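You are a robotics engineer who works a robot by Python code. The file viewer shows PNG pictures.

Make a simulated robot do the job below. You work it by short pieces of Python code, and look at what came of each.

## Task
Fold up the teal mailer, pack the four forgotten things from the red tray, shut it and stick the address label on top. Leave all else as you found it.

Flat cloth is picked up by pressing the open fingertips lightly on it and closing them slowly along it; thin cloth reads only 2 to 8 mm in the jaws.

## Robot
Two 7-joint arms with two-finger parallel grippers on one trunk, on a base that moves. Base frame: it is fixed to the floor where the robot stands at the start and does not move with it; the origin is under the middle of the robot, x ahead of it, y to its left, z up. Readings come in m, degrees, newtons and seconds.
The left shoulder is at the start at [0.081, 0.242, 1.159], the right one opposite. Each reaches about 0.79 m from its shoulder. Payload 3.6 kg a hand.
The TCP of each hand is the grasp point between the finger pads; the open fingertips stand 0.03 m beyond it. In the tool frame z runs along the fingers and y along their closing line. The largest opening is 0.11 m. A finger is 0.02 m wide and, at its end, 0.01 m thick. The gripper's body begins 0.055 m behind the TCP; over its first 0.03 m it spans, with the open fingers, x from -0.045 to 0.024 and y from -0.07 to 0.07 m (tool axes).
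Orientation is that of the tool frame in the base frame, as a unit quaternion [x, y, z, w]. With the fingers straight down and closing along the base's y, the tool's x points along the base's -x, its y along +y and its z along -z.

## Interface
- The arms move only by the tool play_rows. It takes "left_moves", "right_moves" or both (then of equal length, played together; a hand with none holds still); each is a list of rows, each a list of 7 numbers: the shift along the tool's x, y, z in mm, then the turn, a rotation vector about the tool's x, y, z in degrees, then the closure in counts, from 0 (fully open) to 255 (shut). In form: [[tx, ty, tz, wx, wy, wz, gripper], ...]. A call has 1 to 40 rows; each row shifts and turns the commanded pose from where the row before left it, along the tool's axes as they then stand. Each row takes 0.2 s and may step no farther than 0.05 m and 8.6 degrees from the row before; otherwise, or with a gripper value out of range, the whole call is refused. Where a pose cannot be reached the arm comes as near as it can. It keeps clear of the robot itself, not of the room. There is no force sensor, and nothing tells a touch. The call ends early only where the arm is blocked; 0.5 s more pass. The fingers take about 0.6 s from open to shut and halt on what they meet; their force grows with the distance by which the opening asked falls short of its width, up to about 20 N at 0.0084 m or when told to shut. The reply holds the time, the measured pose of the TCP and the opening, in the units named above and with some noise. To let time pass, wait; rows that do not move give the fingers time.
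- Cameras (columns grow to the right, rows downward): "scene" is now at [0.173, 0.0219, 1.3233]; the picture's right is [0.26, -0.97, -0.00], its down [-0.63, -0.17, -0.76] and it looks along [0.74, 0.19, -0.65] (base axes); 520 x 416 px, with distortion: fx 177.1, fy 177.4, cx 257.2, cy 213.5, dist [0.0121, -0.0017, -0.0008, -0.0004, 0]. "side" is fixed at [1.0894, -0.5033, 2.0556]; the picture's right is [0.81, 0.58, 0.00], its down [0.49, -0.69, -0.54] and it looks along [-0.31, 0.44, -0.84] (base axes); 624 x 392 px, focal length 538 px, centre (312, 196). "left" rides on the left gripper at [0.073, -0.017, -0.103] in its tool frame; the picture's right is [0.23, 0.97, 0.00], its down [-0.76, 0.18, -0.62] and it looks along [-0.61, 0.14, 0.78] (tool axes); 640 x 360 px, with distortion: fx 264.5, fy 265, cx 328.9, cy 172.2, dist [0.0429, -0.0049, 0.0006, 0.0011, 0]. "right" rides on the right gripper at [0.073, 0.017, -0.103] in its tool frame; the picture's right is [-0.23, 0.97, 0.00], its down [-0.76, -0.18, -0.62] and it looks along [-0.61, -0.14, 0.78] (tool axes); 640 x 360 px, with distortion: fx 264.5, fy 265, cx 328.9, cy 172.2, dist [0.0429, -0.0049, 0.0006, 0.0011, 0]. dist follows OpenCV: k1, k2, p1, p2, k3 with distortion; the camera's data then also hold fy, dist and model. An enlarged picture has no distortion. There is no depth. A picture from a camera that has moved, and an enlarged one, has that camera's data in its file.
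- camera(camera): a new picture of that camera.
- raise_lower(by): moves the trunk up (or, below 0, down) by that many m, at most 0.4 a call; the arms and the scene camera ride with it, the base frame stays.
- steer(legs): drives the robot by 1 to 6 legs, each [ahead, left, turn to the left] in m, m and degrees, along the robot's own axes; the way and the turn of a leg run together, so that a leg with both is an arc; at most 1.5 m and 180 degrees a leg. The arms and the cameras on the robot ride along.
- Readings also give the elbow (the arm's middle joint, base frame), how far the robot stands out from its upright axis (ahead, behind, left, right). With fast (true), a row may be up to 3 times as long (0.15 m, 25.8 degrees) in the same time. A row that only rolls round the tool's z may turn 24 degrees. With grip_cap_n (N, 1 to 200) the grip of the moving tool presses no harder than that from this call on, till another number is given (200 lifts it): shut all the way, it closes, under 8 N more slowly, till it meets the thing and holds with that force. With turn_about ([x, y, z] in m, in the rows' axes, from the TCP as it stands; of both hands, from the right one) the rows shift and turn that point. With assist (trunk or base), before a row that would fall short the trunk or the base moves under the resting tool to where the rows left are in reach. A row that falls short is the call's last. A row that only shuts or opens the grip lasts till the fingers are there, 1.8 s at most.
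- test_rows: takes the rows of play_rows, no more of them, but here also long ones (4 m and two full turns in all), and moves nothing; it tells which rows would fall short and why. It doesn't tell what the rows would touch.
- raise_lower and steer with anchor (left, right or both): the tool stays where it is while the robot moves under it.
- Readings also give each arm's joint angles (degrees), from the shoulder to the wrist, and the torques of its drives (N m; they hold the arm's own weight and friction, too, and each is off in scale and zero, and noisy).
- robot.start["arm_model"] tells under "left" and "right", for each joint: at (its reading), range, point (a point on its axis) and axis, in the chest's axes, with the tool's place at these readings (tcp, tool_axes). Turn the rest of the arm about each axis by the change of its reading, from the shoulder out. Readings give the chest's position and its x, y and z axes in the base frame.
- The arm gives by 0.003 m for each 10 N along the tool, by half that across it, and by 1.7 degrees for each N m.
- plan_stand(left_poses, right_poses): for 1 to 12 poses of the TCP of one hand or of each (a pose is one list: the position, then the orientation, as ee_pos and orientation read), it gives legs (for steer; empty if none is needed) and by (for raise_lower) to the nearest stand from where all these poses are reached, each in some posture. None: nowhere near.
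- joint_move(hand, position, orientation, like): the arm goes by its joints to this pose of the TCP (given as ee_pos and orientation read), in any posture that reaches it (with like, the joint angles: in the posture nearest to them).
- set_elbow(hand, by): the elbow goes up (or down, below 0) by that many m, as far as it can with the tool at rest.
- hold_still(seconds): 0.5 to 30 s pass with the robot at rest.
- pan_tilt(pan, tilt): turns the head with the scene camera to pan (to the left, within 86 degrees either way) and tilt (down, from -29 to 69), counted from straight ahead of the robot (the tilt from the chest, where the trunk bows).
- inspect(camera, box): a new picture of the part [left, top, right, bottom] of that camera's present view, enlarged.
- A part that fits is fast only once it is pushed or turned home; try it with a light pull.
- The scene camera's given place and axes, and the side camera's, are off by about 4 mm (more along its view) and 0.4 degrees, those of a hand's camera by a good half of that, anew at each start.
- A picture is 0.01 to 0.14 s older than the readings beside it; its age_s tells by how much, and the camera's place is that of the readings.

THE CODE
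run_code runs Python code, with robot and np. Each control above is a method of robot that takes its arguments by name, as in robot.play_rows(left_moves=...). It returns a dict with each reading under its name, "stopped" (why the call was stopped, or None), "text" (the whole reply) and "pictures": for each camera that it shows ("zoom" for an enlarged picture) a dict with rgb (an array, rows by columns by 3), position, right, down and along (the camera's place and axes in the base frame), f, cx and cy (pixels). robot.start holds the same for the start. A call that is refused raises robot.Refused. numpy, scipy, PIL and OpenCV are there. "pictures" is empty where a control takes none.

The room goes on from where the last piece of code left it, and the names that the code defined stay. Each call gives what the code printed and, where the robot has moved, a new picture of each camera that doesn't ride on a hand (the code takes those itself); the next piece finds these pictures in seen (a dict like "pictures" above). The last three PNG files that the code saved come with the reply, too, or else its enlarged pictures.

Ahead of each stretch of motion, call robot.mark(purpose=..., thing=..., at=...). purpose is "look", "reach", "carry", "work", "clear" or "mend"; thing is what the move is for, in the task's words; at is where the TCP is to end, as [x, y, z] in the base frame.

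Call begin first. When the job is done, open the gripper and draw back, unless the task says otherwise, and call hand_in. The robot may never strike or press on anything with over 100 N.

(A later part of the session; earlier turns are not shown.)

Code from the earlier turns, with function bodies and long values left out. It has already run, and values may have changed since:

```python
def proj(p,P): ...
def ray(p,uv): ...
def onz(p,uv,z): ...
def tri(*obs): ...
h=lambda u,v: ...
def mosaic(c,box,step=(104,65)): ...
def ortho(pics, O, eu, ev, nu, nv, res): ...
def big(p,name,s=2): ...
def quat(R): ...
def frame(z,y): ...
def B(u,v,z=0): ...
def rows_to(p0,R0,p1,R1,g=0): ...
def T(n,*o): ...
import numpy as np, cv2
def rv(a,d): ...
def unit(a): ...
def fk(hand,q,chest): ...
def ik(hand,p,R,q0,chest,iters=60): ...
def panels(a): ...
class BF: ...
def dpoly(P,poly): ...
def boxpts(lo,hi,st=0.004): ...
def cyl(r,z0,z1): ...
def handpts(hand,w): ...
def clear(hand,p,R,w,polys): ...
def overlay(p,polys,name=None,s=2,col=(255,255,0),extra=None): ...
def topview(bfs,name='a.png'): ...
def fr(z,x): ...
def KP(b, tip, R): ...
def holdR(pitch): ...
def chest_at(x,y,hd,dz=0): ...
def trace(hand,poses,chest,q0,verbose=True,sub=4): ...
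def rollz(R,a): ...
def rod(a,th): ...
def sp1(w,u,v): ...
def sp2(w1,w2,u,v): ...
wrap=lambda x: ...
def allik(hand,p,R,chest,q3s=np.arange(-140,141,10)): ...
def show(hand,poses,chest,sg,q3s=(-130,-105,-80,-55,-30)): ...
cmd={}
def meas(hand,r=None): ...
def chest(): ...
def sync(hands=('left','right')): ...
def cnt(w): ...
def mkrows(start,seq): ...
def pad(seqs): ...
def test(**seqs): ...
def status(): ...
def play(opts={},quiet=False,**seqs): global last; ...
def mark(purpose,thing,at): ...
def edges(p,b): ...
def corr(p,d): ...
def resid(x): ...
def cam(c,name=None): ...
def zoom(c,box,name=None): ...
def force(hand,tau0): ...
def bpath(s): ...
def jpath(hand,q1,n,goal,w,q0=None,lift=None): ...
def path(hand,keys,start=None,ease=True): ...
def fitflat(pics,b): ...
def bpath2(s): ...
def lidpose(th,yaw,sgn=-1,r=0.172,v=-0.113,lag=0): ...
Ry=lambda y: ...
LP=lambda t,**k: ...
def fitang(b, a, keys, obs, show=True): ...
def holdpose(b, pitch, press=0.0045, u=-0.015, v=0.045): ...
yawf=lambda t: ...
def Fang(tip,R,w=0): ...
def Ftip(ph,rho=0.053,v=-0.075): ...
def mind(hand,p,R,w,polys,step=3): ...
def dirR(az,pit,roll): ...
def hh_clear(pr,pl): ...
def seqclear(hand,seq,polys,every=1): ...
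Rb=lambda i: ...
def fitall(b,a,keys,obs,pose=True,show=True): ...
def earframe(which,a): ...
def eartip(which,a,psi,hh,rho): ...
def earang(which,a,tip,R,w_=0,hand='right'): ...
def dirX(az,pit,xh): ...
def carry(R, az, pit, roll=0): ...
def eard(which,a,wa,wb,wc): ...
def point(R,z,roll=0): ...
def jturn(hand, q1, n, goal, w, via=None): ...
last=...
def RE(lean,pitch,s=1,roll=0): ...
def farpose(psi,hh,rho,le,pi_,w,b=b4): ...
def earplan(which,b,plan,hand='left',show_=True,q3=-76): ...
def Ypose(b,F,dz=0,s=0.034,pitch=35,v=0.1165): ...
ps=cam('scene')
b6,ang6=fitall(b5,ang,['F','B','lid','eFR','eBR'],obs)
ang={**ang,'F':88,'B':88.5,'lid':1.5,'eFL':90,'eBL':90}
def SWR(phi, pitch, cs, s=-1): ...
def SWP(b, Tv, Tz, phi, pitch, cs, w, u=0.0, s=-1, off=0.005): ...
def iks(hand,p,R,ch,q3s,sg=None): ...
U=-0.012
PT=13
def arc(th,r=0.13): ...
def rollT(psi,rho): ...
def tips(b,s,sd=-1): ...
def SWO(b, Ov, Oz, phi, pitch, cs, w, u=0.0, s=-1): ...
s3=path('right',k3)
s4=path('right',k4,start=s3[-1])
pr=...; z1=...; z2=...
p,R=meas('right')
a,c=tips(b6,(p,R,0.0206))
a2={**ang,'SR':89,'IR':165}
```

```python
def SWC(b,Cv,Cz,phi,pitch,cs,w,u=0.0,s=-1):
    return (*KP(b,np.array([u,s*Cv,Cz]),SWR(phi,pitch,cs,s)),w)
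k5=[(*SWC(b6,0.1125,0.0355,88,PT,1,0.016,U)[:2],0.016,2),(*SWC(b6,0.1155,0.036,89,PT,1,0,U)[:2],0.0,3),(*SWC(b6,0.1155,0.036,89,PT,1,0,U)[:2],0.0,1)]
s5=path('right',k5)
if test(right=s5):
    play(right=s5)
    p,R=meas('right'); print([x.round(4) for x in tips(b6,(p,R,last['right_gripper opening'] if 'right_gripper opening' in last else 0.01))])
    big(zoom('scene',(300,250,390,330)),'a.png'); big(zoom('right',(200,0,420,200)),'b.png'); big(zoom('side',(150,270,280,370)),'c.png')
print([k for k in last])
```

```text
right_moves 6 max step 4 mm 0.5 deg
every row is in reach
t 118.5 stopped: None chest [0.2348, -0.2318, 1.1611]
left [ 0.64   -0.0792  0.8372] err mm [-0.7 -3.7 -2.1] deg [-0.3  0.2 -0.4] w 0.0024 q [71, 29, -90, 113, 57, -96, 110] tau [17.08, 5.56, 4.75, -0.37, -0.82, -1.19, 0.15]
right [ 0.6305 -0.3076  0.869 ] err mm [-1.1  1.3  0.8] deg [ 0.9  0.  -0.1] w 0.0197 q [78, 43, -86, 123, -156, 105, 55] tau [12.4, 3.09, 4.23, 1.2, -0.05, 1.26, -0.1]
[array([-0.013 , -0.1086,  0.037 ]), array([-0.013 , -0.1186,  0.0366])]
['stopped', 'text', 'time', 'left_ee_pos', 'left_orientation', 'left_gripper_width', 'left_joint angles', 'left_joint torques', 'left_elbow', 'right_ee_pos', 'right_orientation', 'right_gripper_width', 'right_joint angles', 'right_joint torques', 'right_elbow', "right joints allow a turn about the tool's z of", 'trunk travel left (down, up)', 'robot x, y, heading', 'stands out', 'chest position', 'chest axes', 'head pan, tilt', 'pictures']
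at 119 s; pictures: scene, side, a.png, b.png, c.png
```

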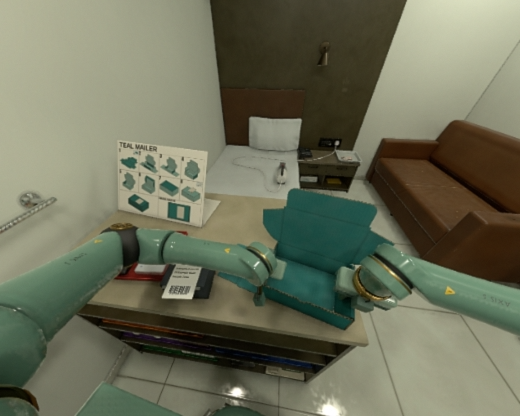

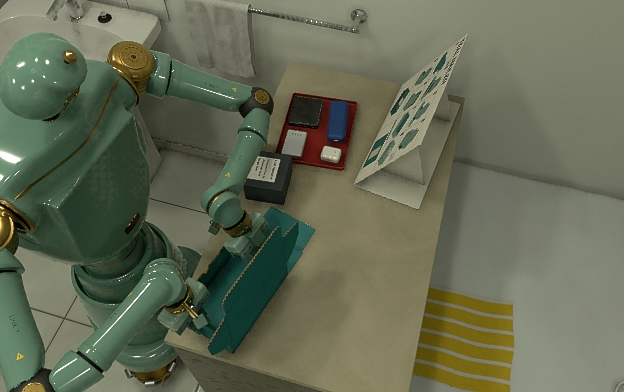

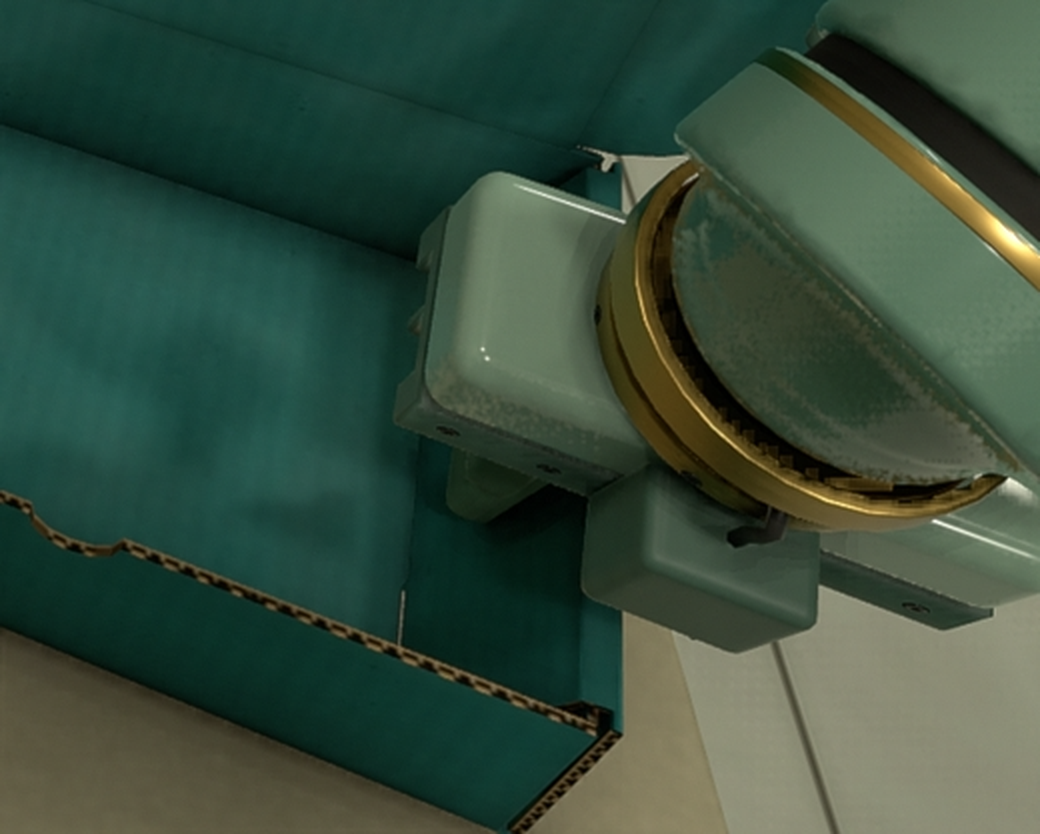

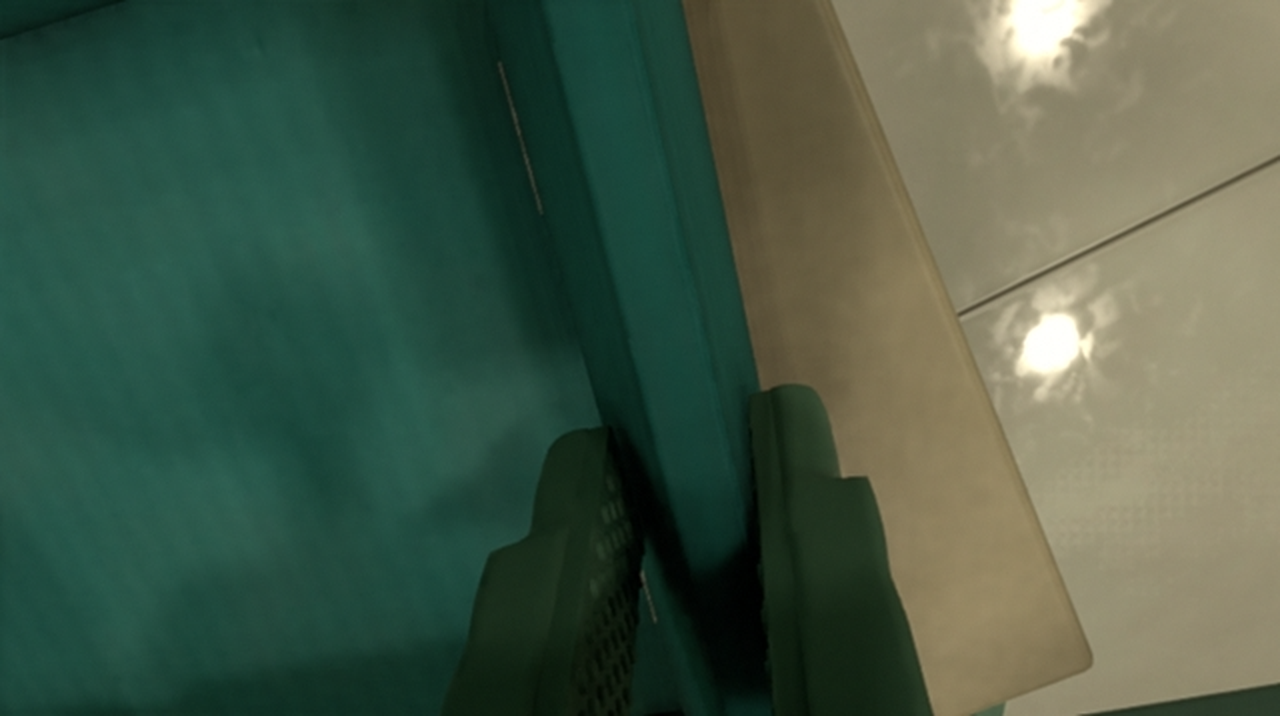

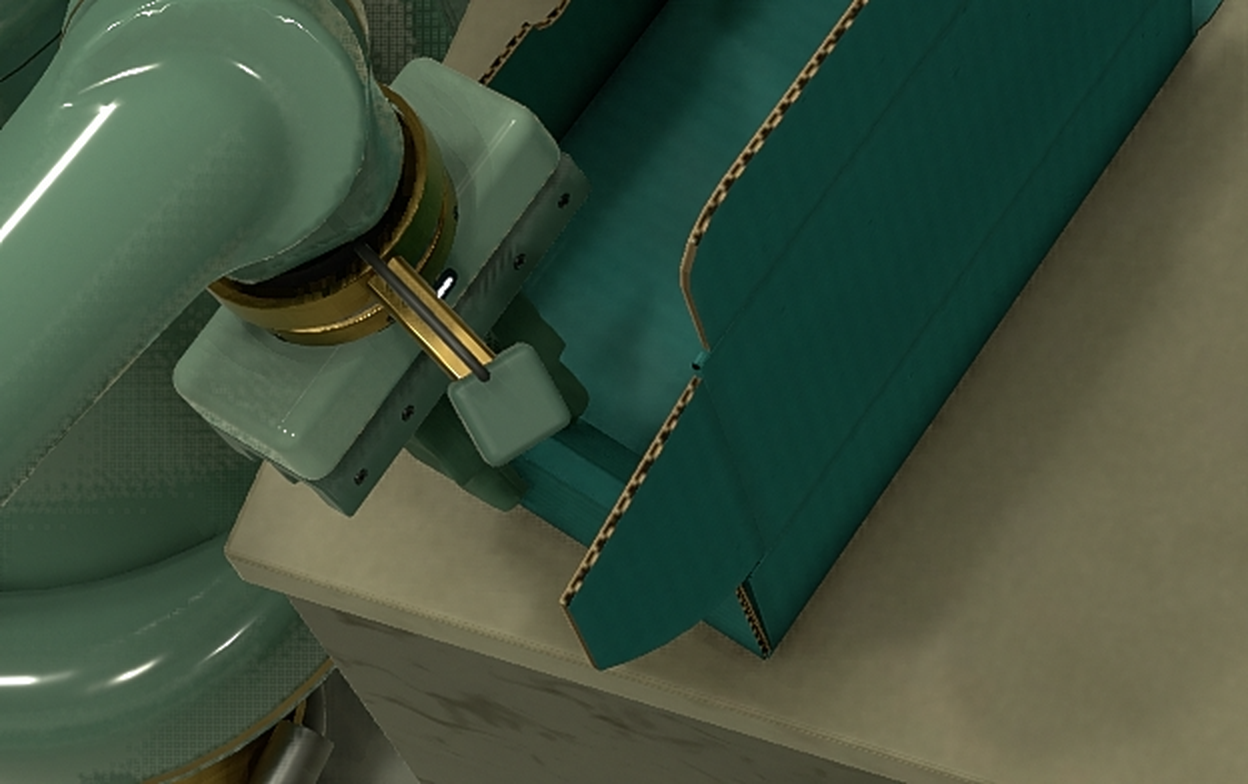

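```python
za=zoom('scene',(315,275,365,325)); zb=zoom('right',(250,0,340,70)); zc=zoom('right',(280,110,370,200))
big(za,'a.png',2); big(zb,'b.png',2); big(zc,'c.png',2); print(za['rgb'].shape,zb['rgb'].shape,zc['rgb'].shape)
print(last['text'][:1500])
```

```text
(417, 520, 3) (358, 640, 3) (358, 640, 3)
time: 118.5
left_ee_pos: [0.64, -0.0792, 0.8372]
left_orientation: [-0.034, 0.954, 0.008, 0.299]
left_gripper_width: 0.0024
left_joint angles: [71.4, 28.7, -90.2, 113.4, 56.6, -96.4, 110.5]
left_joint torques: [17.08, 5.56, 4.75, -0.37, -0.82, -1.19, 0.15]
left_elbow: [0.4244, 0.1836, 1.0197]
right_ee_pos: [0.6305, -0.3076, 0.869]
right_orientation: [0.993, 0.035, 0.113, -0.021]
right_gripper_width: 0.0197
right_joint angles: [77.6, 43.3, -86.0, 123.3, -155.9, 105.2, 54.7]
right_joint torques: [12.4, 3.09, 4.23, 1.2, -0.05, 1.26, -0.1]
right_elbow: [0.5686, -0.6037, 1.0668]
right joints allow a turn about the tool's z of: [120.0, -270.0]
trunk travel left (down, up): [-0.275, 0.488]
robot x, y, heading: [0.1736, -0.2453, 11.7]
stands out: [0.516, 0.328, 0.423, 0.498]
chest position: [0.2348, -0.2318, 1.1611]
chest axes: [[0.9639, 0.2041, -0.1712], [-0.2071, 0.9783, 0.0], [0.1674, 0.0354, 0.9852]]
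head pan, tilt: [14.8, 40.4]
at 119 s; pictures: a.png, b.png, c.png
```

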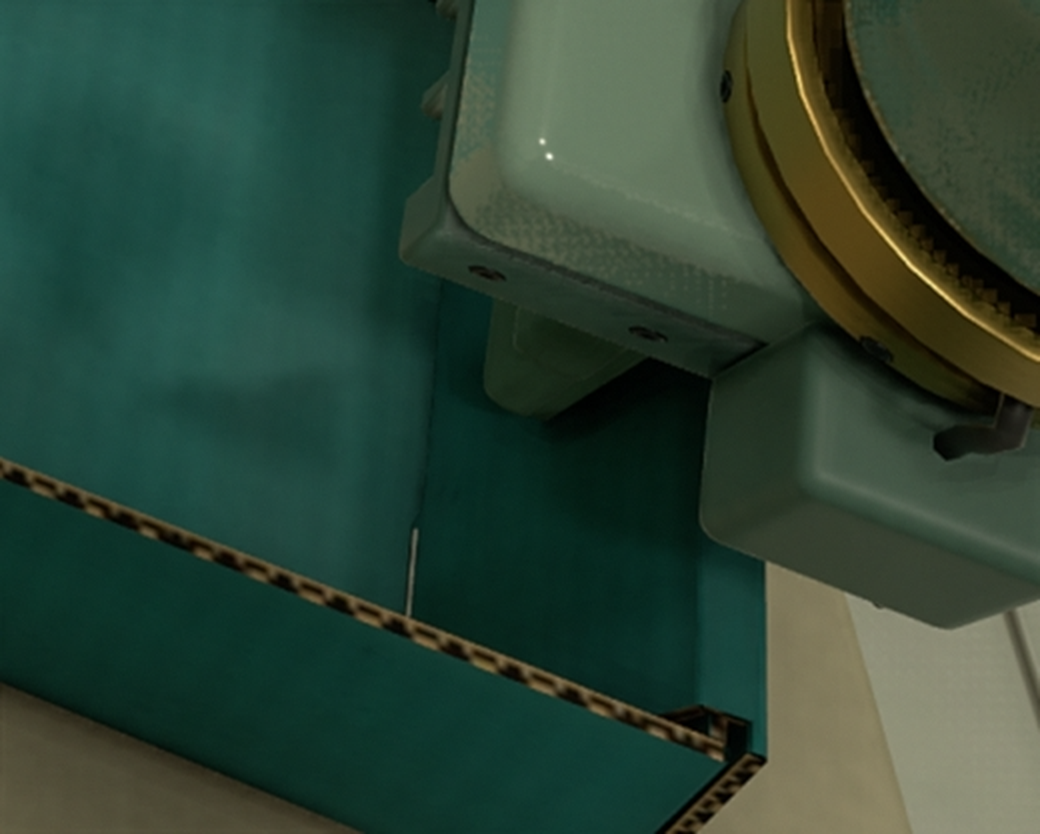

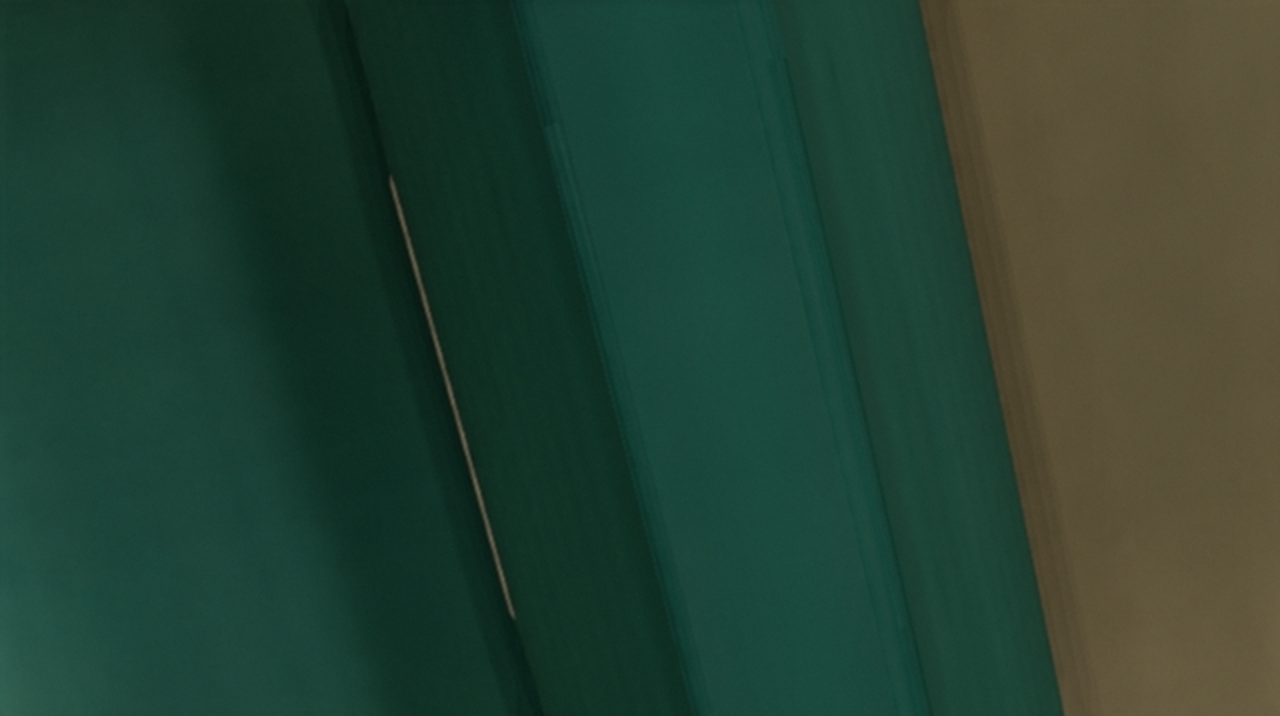

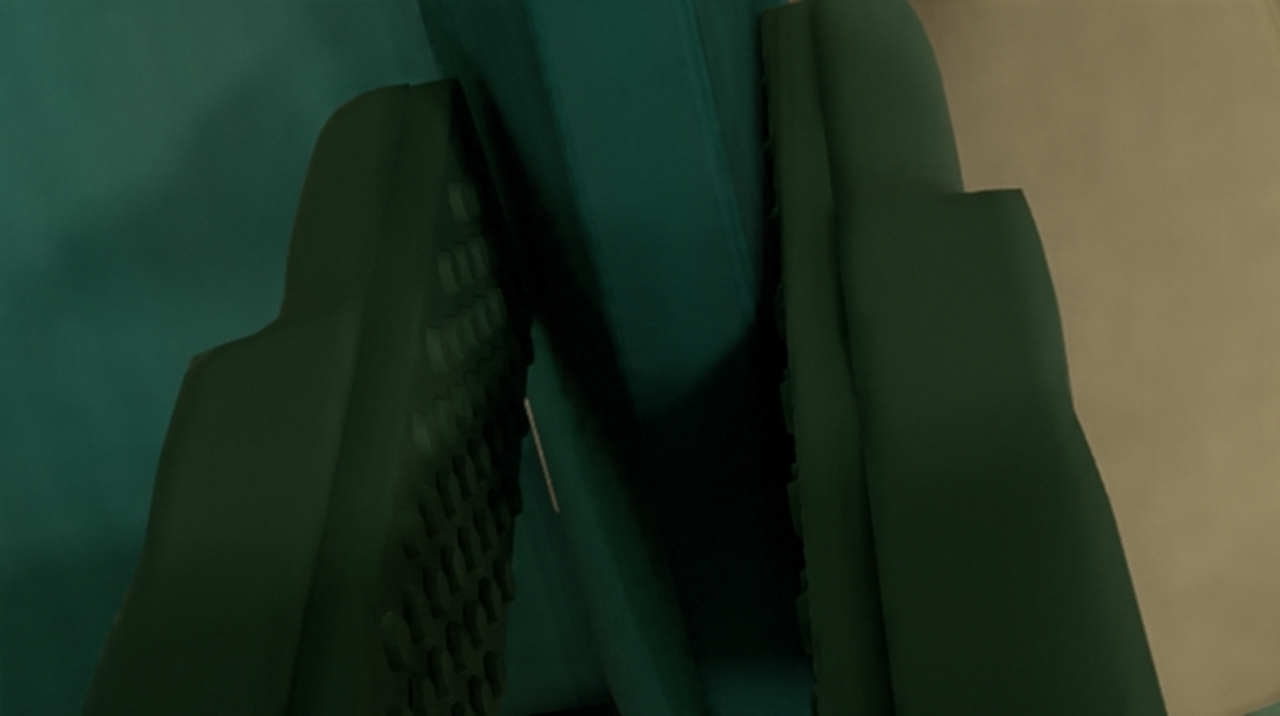

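```python
X=tri((za,h(415,529)),(zc,h(527,400))); print(X)
X=X[0] if isinstance(X,tuple) else X
print('tab end',b6.inv(X).round(4))
def ray(p,uv):
    a=onz(p,uv,0.8); a=np.array(a).reshape(-1)[:3]; d=unit(a-p['position']); return p['position'],d
def line2d(pa,ua,pb,ub,b):
    # point of a line parallel to the box's u axis, from one pixel in each of two views
    A=[];B=[]
    for p,uv in ((pa,ua),(pb,ub)):
        o,d=ray(p,uv); o=b.inv(o); d=b.R.T@d; n=np.array([d[2],-d[1]]); n/=np.linalg.norm(n); A.append(n); B.append(n@o[1:])
    return np.linalg.solve(A,B).round(4), np.round(A,2)
print('foot',line2d(za,h(432,400),zb,h(516,620),b6))
print('inner top',line2d(za,h(697,620),zb,h(640,480),b6))
print('outer top',line2d(za,h(765,620),zb,h(880,480),b6))
for nm,p,uv in (('foot scene',za,h(432,400)),('foot right',zb,h(516,620)),('outer foot right',zb,h(1015,480))):
    print(nm,b6.inv(np.array(onz(p,uv,0.803)).reshape(-1)).round(4))
```

```text
(array([ 0.61030211, -0.28678194,  0.81923531]), [array([7.2, 6.7]), array([-14.9,  -3.7])])
tab end [-0.0383 -0.0923  0.0162]
Traceback (most recent call last):
  File "code94", line 6, in ray
    a=onz(p,uv,0.8); a=np.array(a).reshape(-1)[:3]; d=unit(a-p['position']); return p['position'],d
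  File "code3", line 18, in onz
    d=ray(p,uv); return p['position']+d*(z-p['position'][2])/d[2]
  File "code94", line 6, in ray
    a=onz(p,uv,0.8); a=np.array(a).reshape(-1)[:3]; d=unit(a-p['position']); return p['position'],d
  File "code3", line 18, in onz
    d=ray(p,uv); return p['position']+d*(z-p['position'][2])/d[2]
RecursionError: maximum recursion depth exceeded
at 119 s; pictures: none, as the robot has not moved
```

```python
import cv2
def ray(p,uv):
    fx=p['f']; fy=p.get('fy') or fx
    K=np.array([[fx,0,p['cx']],[0,fy,p['cy']],[0,0,1.]]); D=p.get('dist')
    D=np.zeros(5) if D is None else np.array(D,float)
    x,y=cv2.undistortPoints(np.array([[uv]],float),K,D).reshape(2)
    return unit(np.array(p['right'])*x+np.array(p['down'])*y+np.array(p['along']))
for p in (za,zb,pr,ps): print(proj(p,onz(p,(100,50),0.803)), end=' ')
def line2d(pa,ua,pb,ub,b):
    A=[];B=[]
    for p,uv in ((pa,ua),(pb,ub)):
        o=b.inv(p['position']); d=b.R.T@ray(p,uv); n=np.array([d[2],-d[1]]); n/=np.linalg.norm(n); A.append(n); B.append(n@o[1:])
    return np.linalg.solve(A,B).round(4), np.round(A,2).tolist()
print('foot',line2d(za,h(432,400),zb,h(516,620),b6))
print('inner top',line2d(za,h(697,620),zb,h(640,480),b6))
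print('outer top',line2d(za,h(765,620),zb,h(880,480),b6))
for nm,p,uv in (('foot scene',za,h(432,400)),('tab scene',za,h(415,529)),('foot right',zb,h(516,620)),('tab right',zb,h(391,178)),('tab right',zc,h(527,400)),('tab right',zc,h(557,511)),('outer foot right',zb,h(1015,480))):
    print(nm,b6.inv(onz(p,uv,0.803)).round(4))
for zz in (0.066,0.069,0.072,0.075):
    print(zz,[b6.inv(onz(p,uv,0.803+zz))[1].round(4) for p,uv in ((za,h(697,620)),(zb,h(640,480)),(za,h(765,620)),(zb,h(880,480)))])
print(b6.inv(za['position']),b6.inv(zb['position']))
```

```text
[[100.  50.]] [[100.  50.]] [[100.00000305  50.00000162]] [[100.00000004  50.00000005]] foot (array([-0.093 ,  0.0078]), [[-0.97, 0.23], [-0.97, -0.24]])
inner top (array([-0.115 ,  0.0722]), [[-0.95, 0.3], [-0.98, -0.19]])
outer top (array([-0.1236,  0.0731]), [[-0.95, 0.32], [-0.99, -0.12]])
foot scene [-0.0049 -0.0948  0.    ]
tab scene [-0.0285 -0.0937  0.    ]
foot right [ 0.0248 -0.091   0.    ]
tab right [ 0.049 -0.091  0.   ]
tab right [-0.046  -0.0906  0.    ]
tab right [-0.058  -0.0904  0.    ]
outer foot right [ 0.0254 -0.1227  0.    ]
0.066 [np.float64(-0.1169), np.float64(-0.1138), np.float64(-0.126), np.float64(-0.1228)]
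0.069 [np.float64(-0.116), np.float64(-0.1144), np.float64(-0.125), np.float64(-0.1231)]
0.072 [np.float64(-0.1151), np.float64(-0.115), np.float64(-0.124), np.float64(-0.1235)]
0.075 [np.float64(-0.1141), np.float64(-0.1156), np.float64(-0.123), np.float64(-0.1239)]
[-0.30509578  0.02744234  0.52315087] [ 0.02639031 -0.13670051  0.18206583]
at 119 s; pictures: none, as the robot has not moved
```

```python
def SWCw(b,Cv,Cz,phi,w,u=U,pt=PT,cs=1,s=-1): return (*KP(b,np.array([u,s*Cv,Cz]),SWR(phi,pt,cs,s)),w)
k6=[(*SWCw(b6,0.1085,0.035,89,0.029),2),(*SWCw(b6,0.1050,0.022,89,0.036),2),(*SWCw(b6,0.1035,0.0095,89,0.039),2)]
s6=path('right',k6)
print([round(s[2],4) for s in s6])
# keep the jaw order from dipping below its present opening at first
s6[0]=(s6[0][0],s6[0][1],0.025)
k7=[(*SWCw(b6,0.1055,0.0092,89,0.030),2),(*SWCw(b6,0.1085,0.0092,89,0.021),2),(*SWCw(b6,0.1085,0.0092,89,0.021),1)]
s7=path('right',k7,start=s6[-1])
if test(right=s6+s7):
    mark('work','right inner wall of the teal mailer',s7[-1][0])
    play(right=s6+s7)
    p,R=meas('right'); print([x.round(4) for x in tips(b6,(p,R,last['right_gripper_width']))])
    big(zoom('scene',(300,250,390,330)),'a.png'); big(zoom('right',(200,0,420,200)),'b.png'); big(zoom('side',(150,270,280,370)),'c.png')
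```

```text
[np.float64(0.0145), 0.029, 0.029, 0.036, 0.036, 0.039]
right_moves 11 max step 8 mm 0.0 deg
every row is in reach
t 121.3 stopped: None chest [0.2349, -0.2316, 1.1608]
left [ 0.6407 -0.0762  0.8383] err mm [ 0.  -0.7 -1. ] deg [-0.2  0.4 -0.1] w 0.0025 q [72, 29, -90, 113, 57, -97, 111] tau [15.98, 1.92, 4.52, 0.35, -0.6, -0.48, 0.09]
right [ 0.6304 -0.3015  0.8416] err mm [-0.7  0.4  0.2] deg [ 0.7  0.  -0.2] w 0.0254 q [78, 42, -91, 121, -156, 100, 59] tau [11.99, 2.47, 4.26, 1.56, -0.09, 0.73, -0.05]
[array([-0.0126, -0.095 ,  0.0098]), array([-0.0127, -0.1204,  0.009 ])]
at 121 s; pictures: scene, side, a.png, b.png, c.png
```

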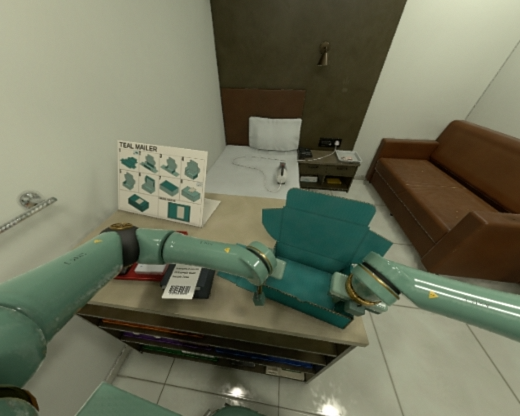

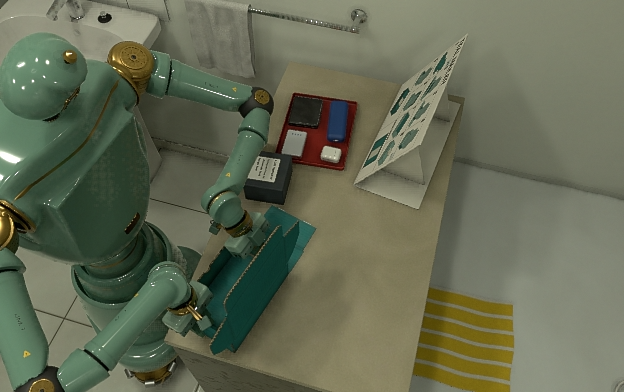

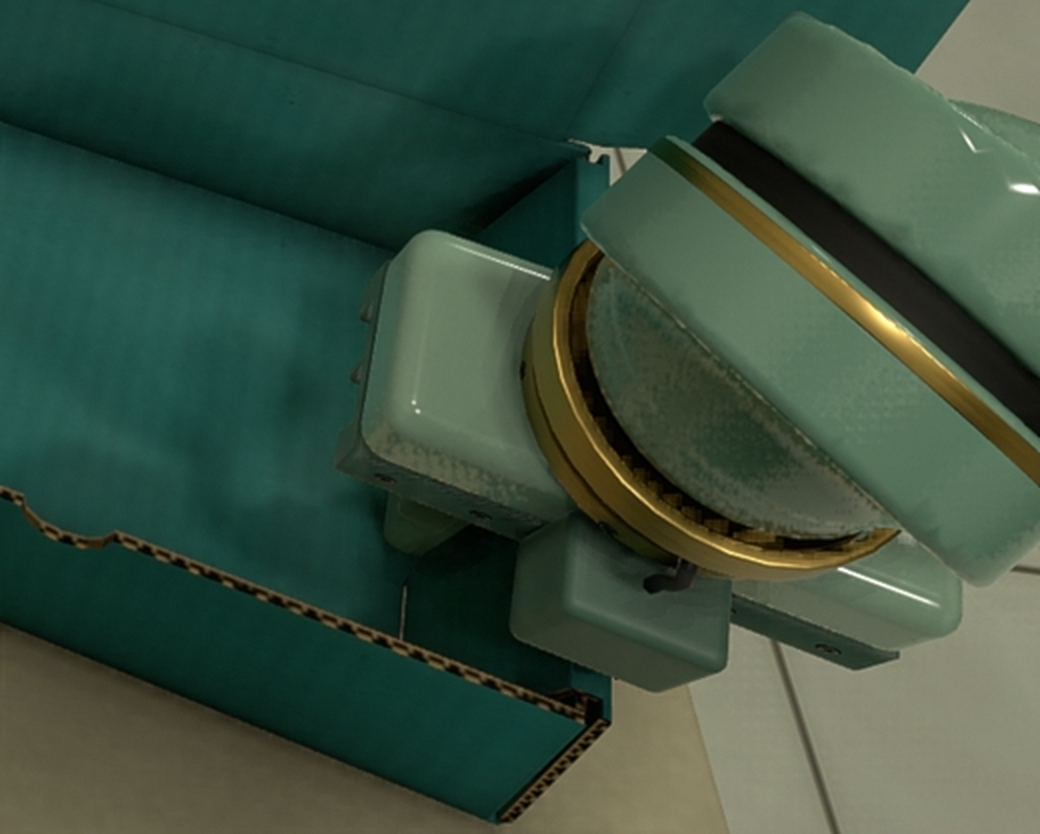

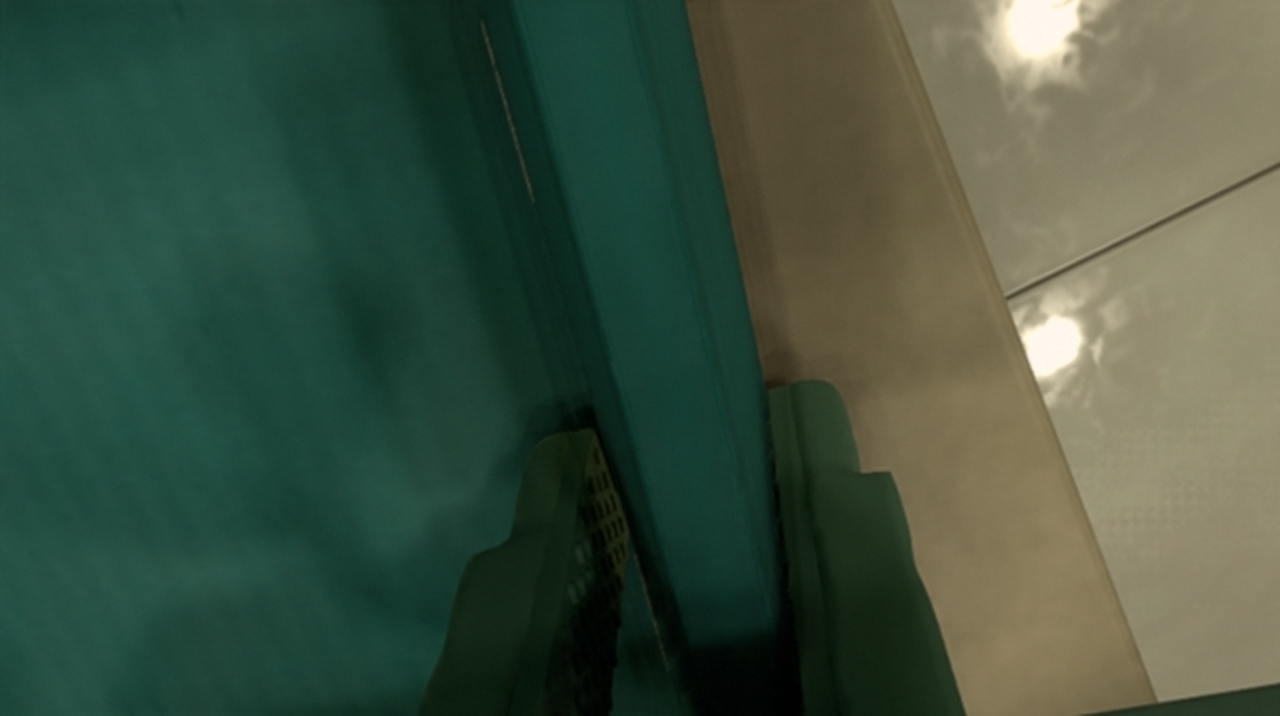

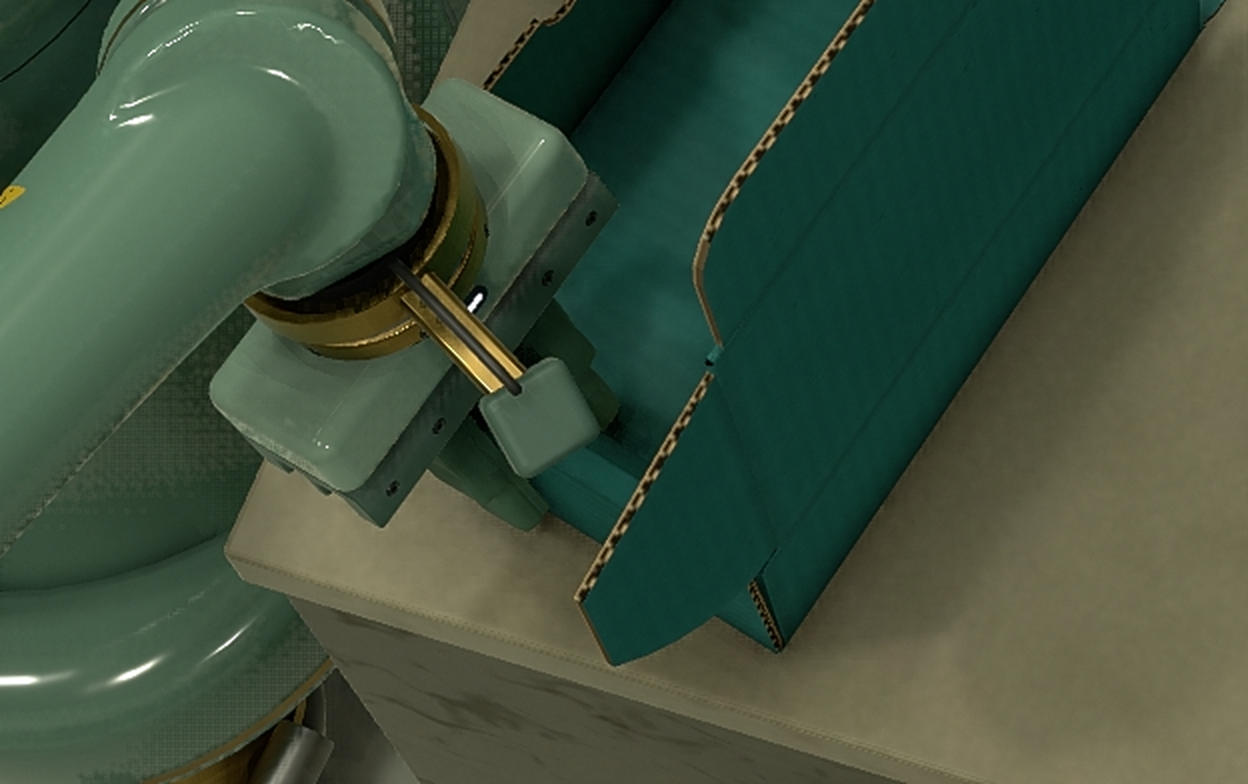

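```python
s8=[SWCw(b6,0.1100,0.0092,89,0.016),SWCw(b6,0.1115,0.0092,89,0.012),SWCw(b6,0.1120,0.0092,89,0.010)]
play(right=s8)
w_=last['right_gripper_width']
if w_<0.021:
    s9=[SWCw(b6,0.1135,0.0092,89.3,0.005),SWCw(b6,0.1150,0.0092,89.6,0.0),SWCw(b6,0.1150,0.0092,89.6,0.0)]
    play(right=s9)
p,R=meas('right'); print([x.round(4) for x in tips(b6,(p,R,last['right_gripper_width']))])
big(zoom('scene',(300,250,390,330)),'a.png'); big(zoom('right',(200,0,420,200)),'b.png'); big(zoom('side',(150,270,280,370)),'c.png')
```

```text
t 122.9 stopped: None chest [0.2345, -0.2319, 1.1608]
left [ 0.6406 -0.0765  0.8382] err mm [-0.1 -1.  -1.1] deg [-0.1  0.4 -0.1] w 0.0029 q [72, 29, -90, 113, 57, -97, 111] tau [15.89, 1.67, 4.2, 0.86, -1.01, -0.42, 0.18]
right [ 0.6302 -0.3068  0.842 ] err mm [-1.2 -1.4  0.6] deg [ 0.2 -0.  -0.1] w 0.0159 q [78, 42, -91, 121, -156, 100, 58] tau [12.25, 0.8, 4.77, 1.05, -0.16, 0.34, -0.01]
t 123.9 stopped: None chest [0.2346, -0.2317, 1.1608]
left [ 0.6408 -0.076   0.8382] err mm [ 0.1 -0.5 -1.1] deg [-0.1  0.4 -0.2] w 0.0026 q [72, 29, -90, 113, 57, -97, 111] tau [16.13, 1.82, 4.46, 1.18, -0.4, -0.4, 0.08]
right [ 0.6295 -0.3072  0.8431] err mm [-2.1  0.9  1.7] deg [-0.3 -0.  -0.1] w 0.0089 q [79, 42, -92, 121, -156, 101, 58] tau [12.21, 1.23, 4.57, 1.47, -0.66, 0.35, 0.35]
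[array([-0.014 , -0.1097,  0.0109]), array([-0.014 , -0.1186,  0.0109])]
at 124 s; pictures: scene, side, a.png, b.png, c.png
```

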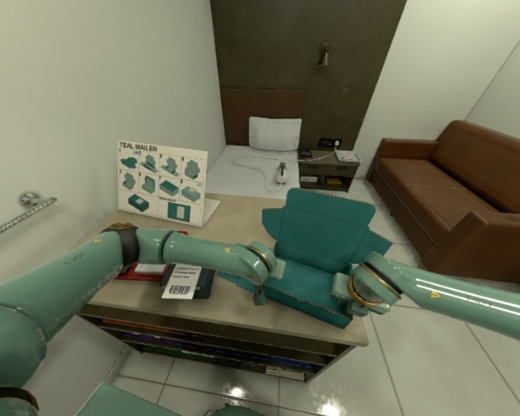

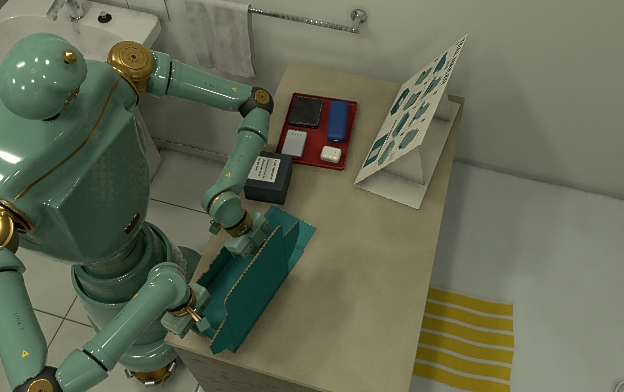

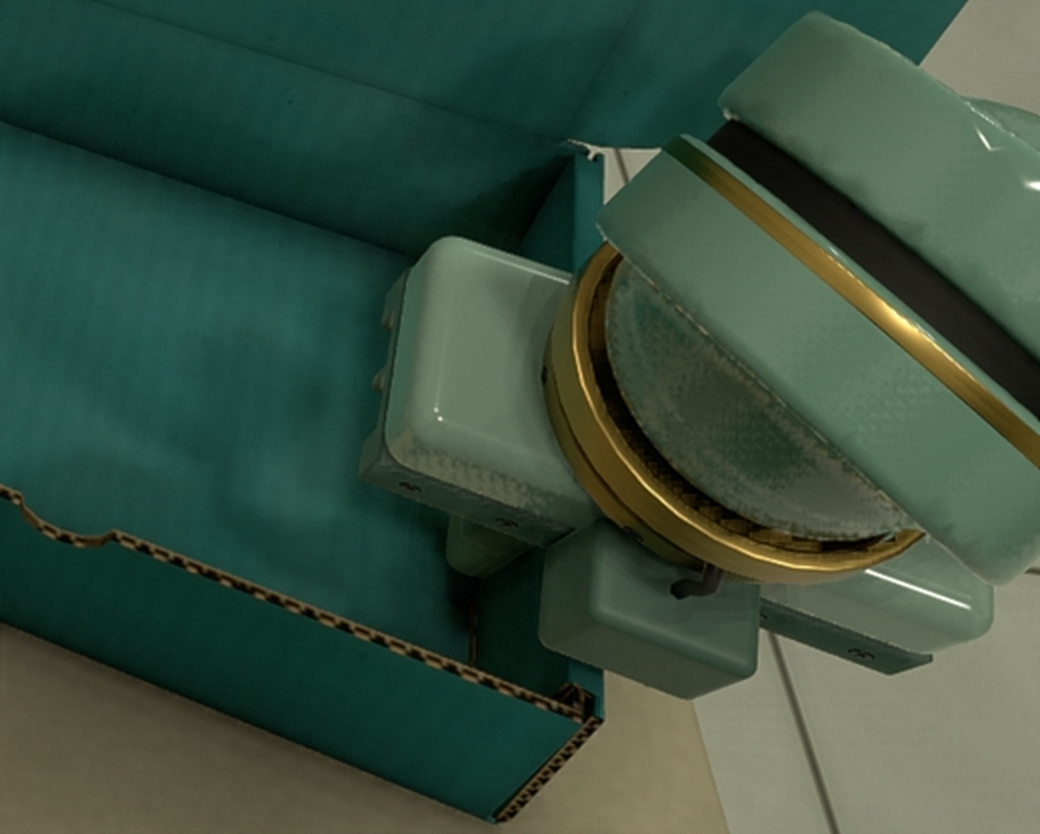

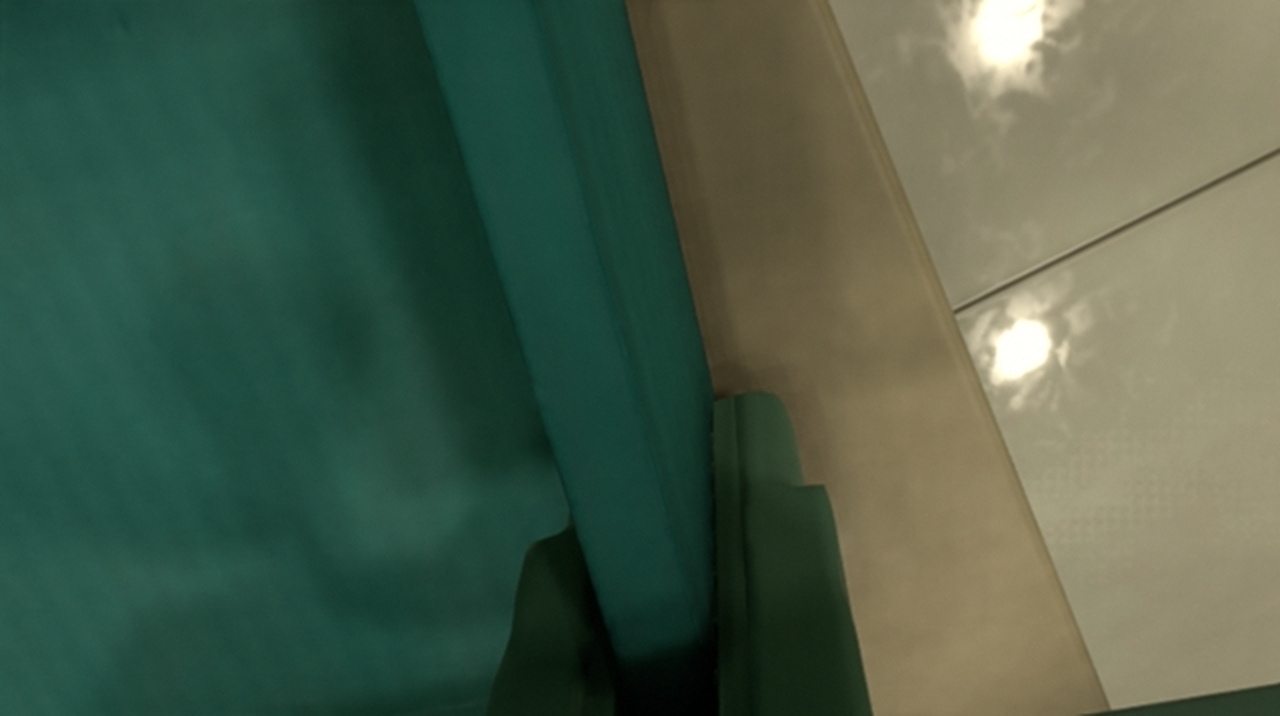

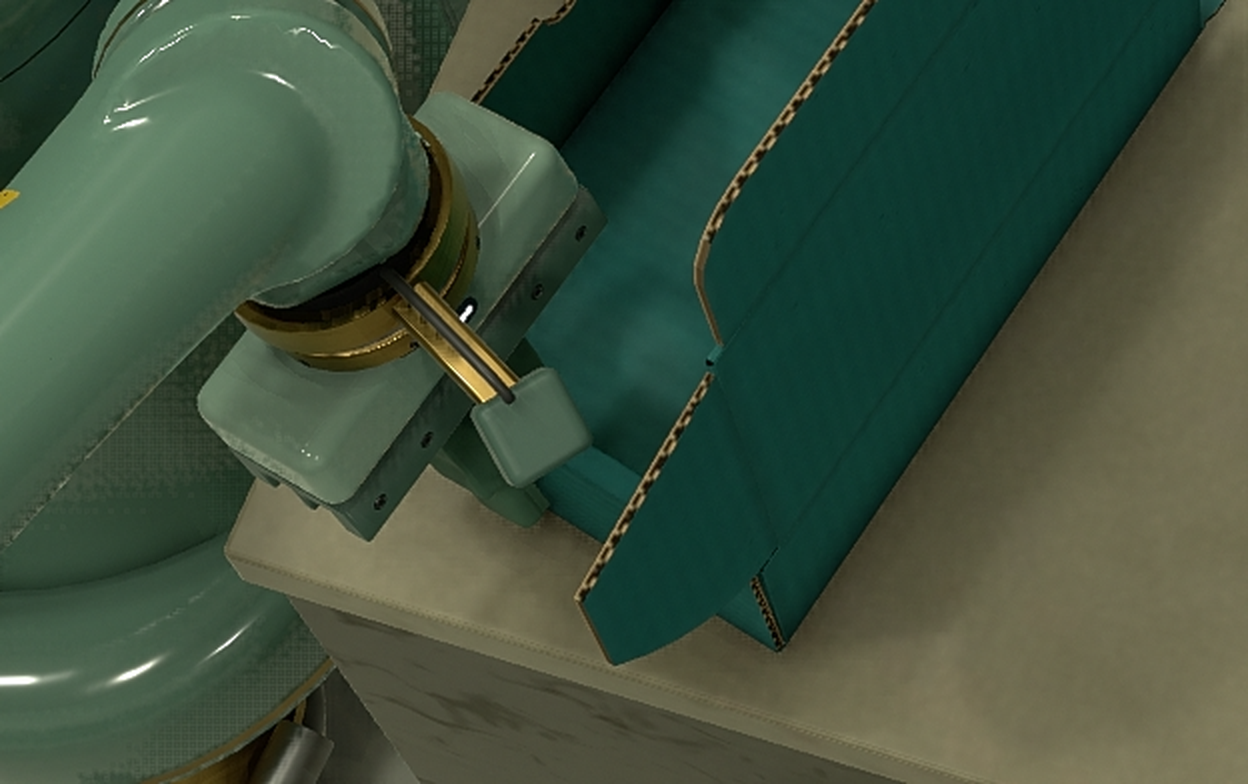

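```python
print(last['text'][:120], '...', last['text'][-400:])
za=zoom('scene',(320,280,370,330)); zb=zoom('right',(250,0,340,70)); zl=zoom('left',(0,0,320,180))
big(za,'a.png',2); big(zb,'b.png',2); big(zl,'c.png',2)
```

```text
time: 123.9
left_ee_pos: [0.6408, -0.076, 0.8382]
left_orientation: [-0.035, 0.954, 0.01, 0.297]
left_gripper_width: 0.0 ... right_elbow: [0.5731, -0.5989, 1.0685]
right joints allow a turn about the tool's z of: [120.0, -270.0]
trunk travel left (down, up): [-0.275, 0.488]
robot x, y, heading: [0.1736, -0.2453, 11.7]
stands out: [0.517, 0.328, 0.423, 0.491]
chest position: [0.2346, -0.2317, 1.1608]
chest axes: [[0.9639, 0.2041, -0.1712], [-0.2072, 0.9783, -0.0001], [0.1675, 0.0356, 0.9852]]
head pan, tilt: [14.8, 40.4]
at 124 s; pictures: a.png, b.png, c.png
```

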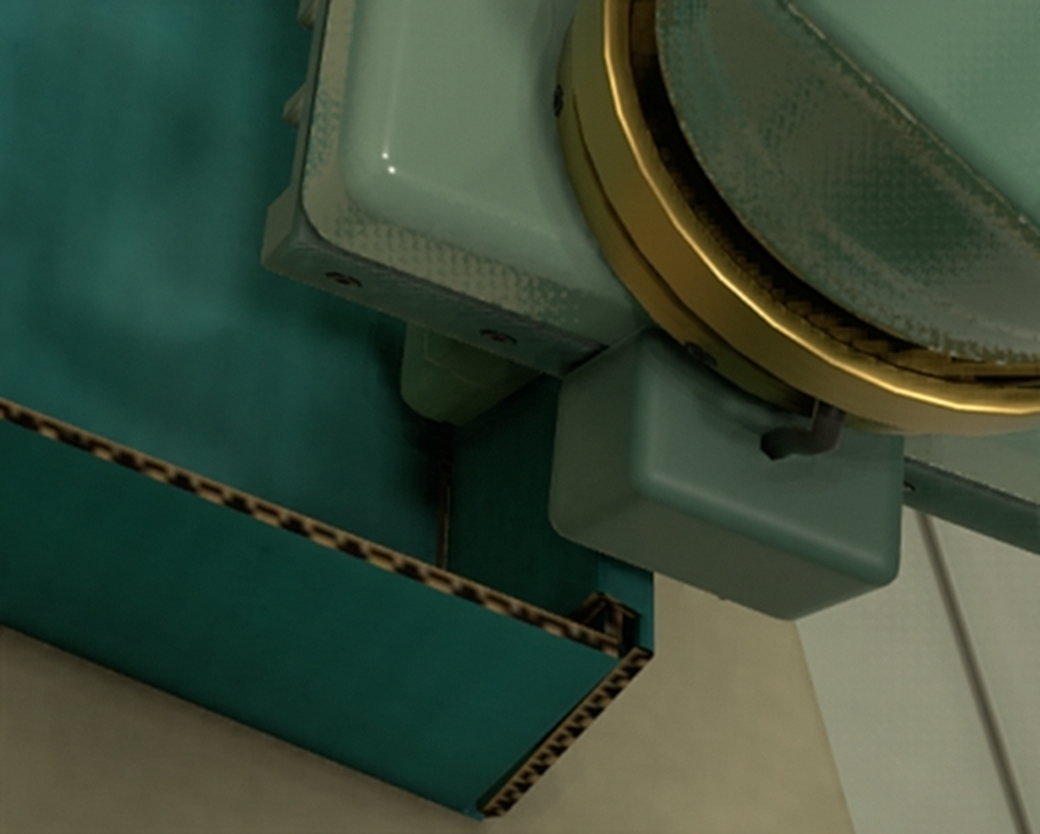

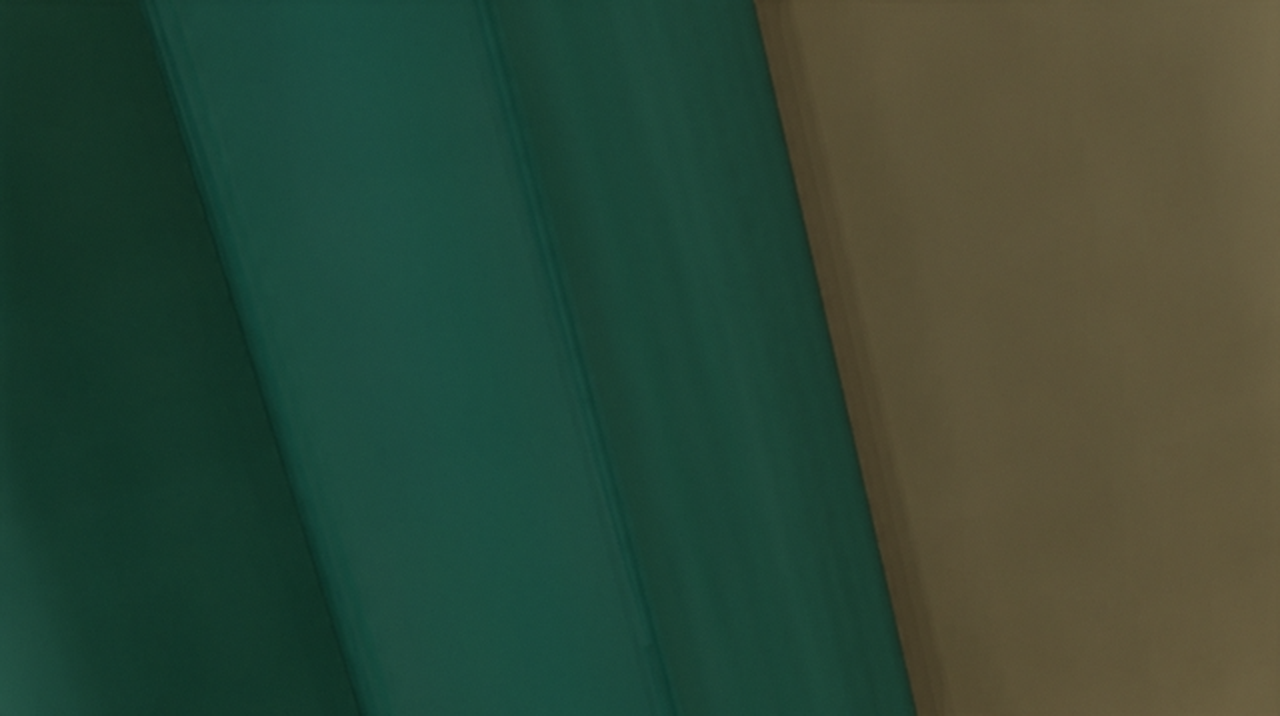

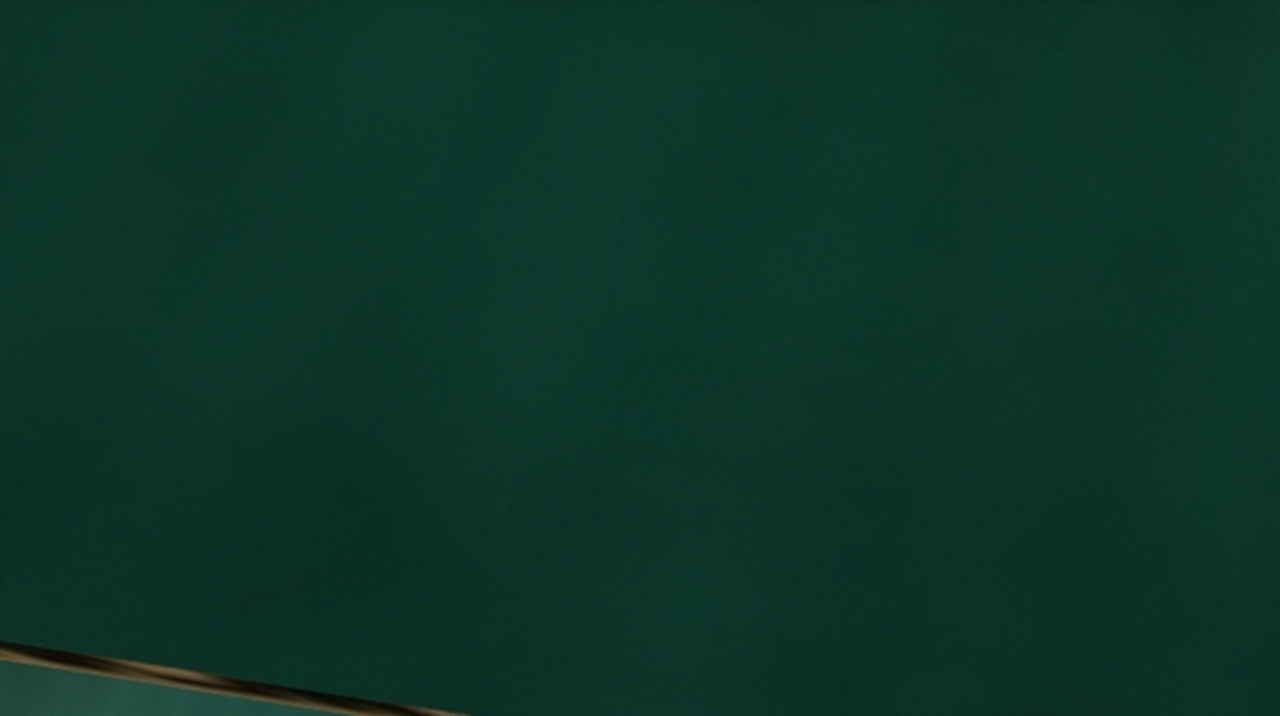

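```python
s10=[SWCw(b6,0.1150,0.0092,89.6,0.0055),SWCw(b6,0.1150,0.0070,89.6,0.0055),SWCw(b6,0.1150,0.0040,89.6,0.0055),SWCw(b6,0.1150,0.0025,89.6,0.0055),SWCw(b6,0.1150,0.0025,89.6,0.0055)]
tau0=np.array(last['right_joint torques'])
play(right=s10)
p,R=meas('right'); print([x.round(4) for x in tips(b6,(p,R,last['right_gripper_width']))], force('right',tau0))
za=zoom('scene',(320,280,370,330)); zb=zoom('right',(250,0,340,70))
big(za,'a.png',2); big(zb,'b.png',2); big(zoom('scene',(300,250,390,330)),'c.png')
```

```text
t 125.1 stopped: None chest [0.2334, -0.2314, 1.1611]
left [ 0.6408 -0.076   0.8382] err mm [ 0.1 -0.5 -1.1] deg [-0.   0.4 -0.2] w 0.0026 q [72, 29, -90, 113, 57, -97, 111] tau [16.28, 0.81, 4.03, 1.22, -0.32, -0.34, 0.18]
right [ 0.63   -0.3093  0.8396] err mm [-1.6 -1.2  4.9] deg [-0.2 -0.1 -0.1] w 0.0095 q [78, 42, -92, 121, -156, 101, 58] tau [8.32, 0.32, 1.72, 0.73, 0.28, 0.19, 0.17]
[array([-0.0136, -0.1114,  0.0074]), array([-0.0136, -0.1209,  0.0074])] [ 0.5 -2.6 11.1]
at 125 s; pictures: scene, side, a.png, b.png, c.png
```

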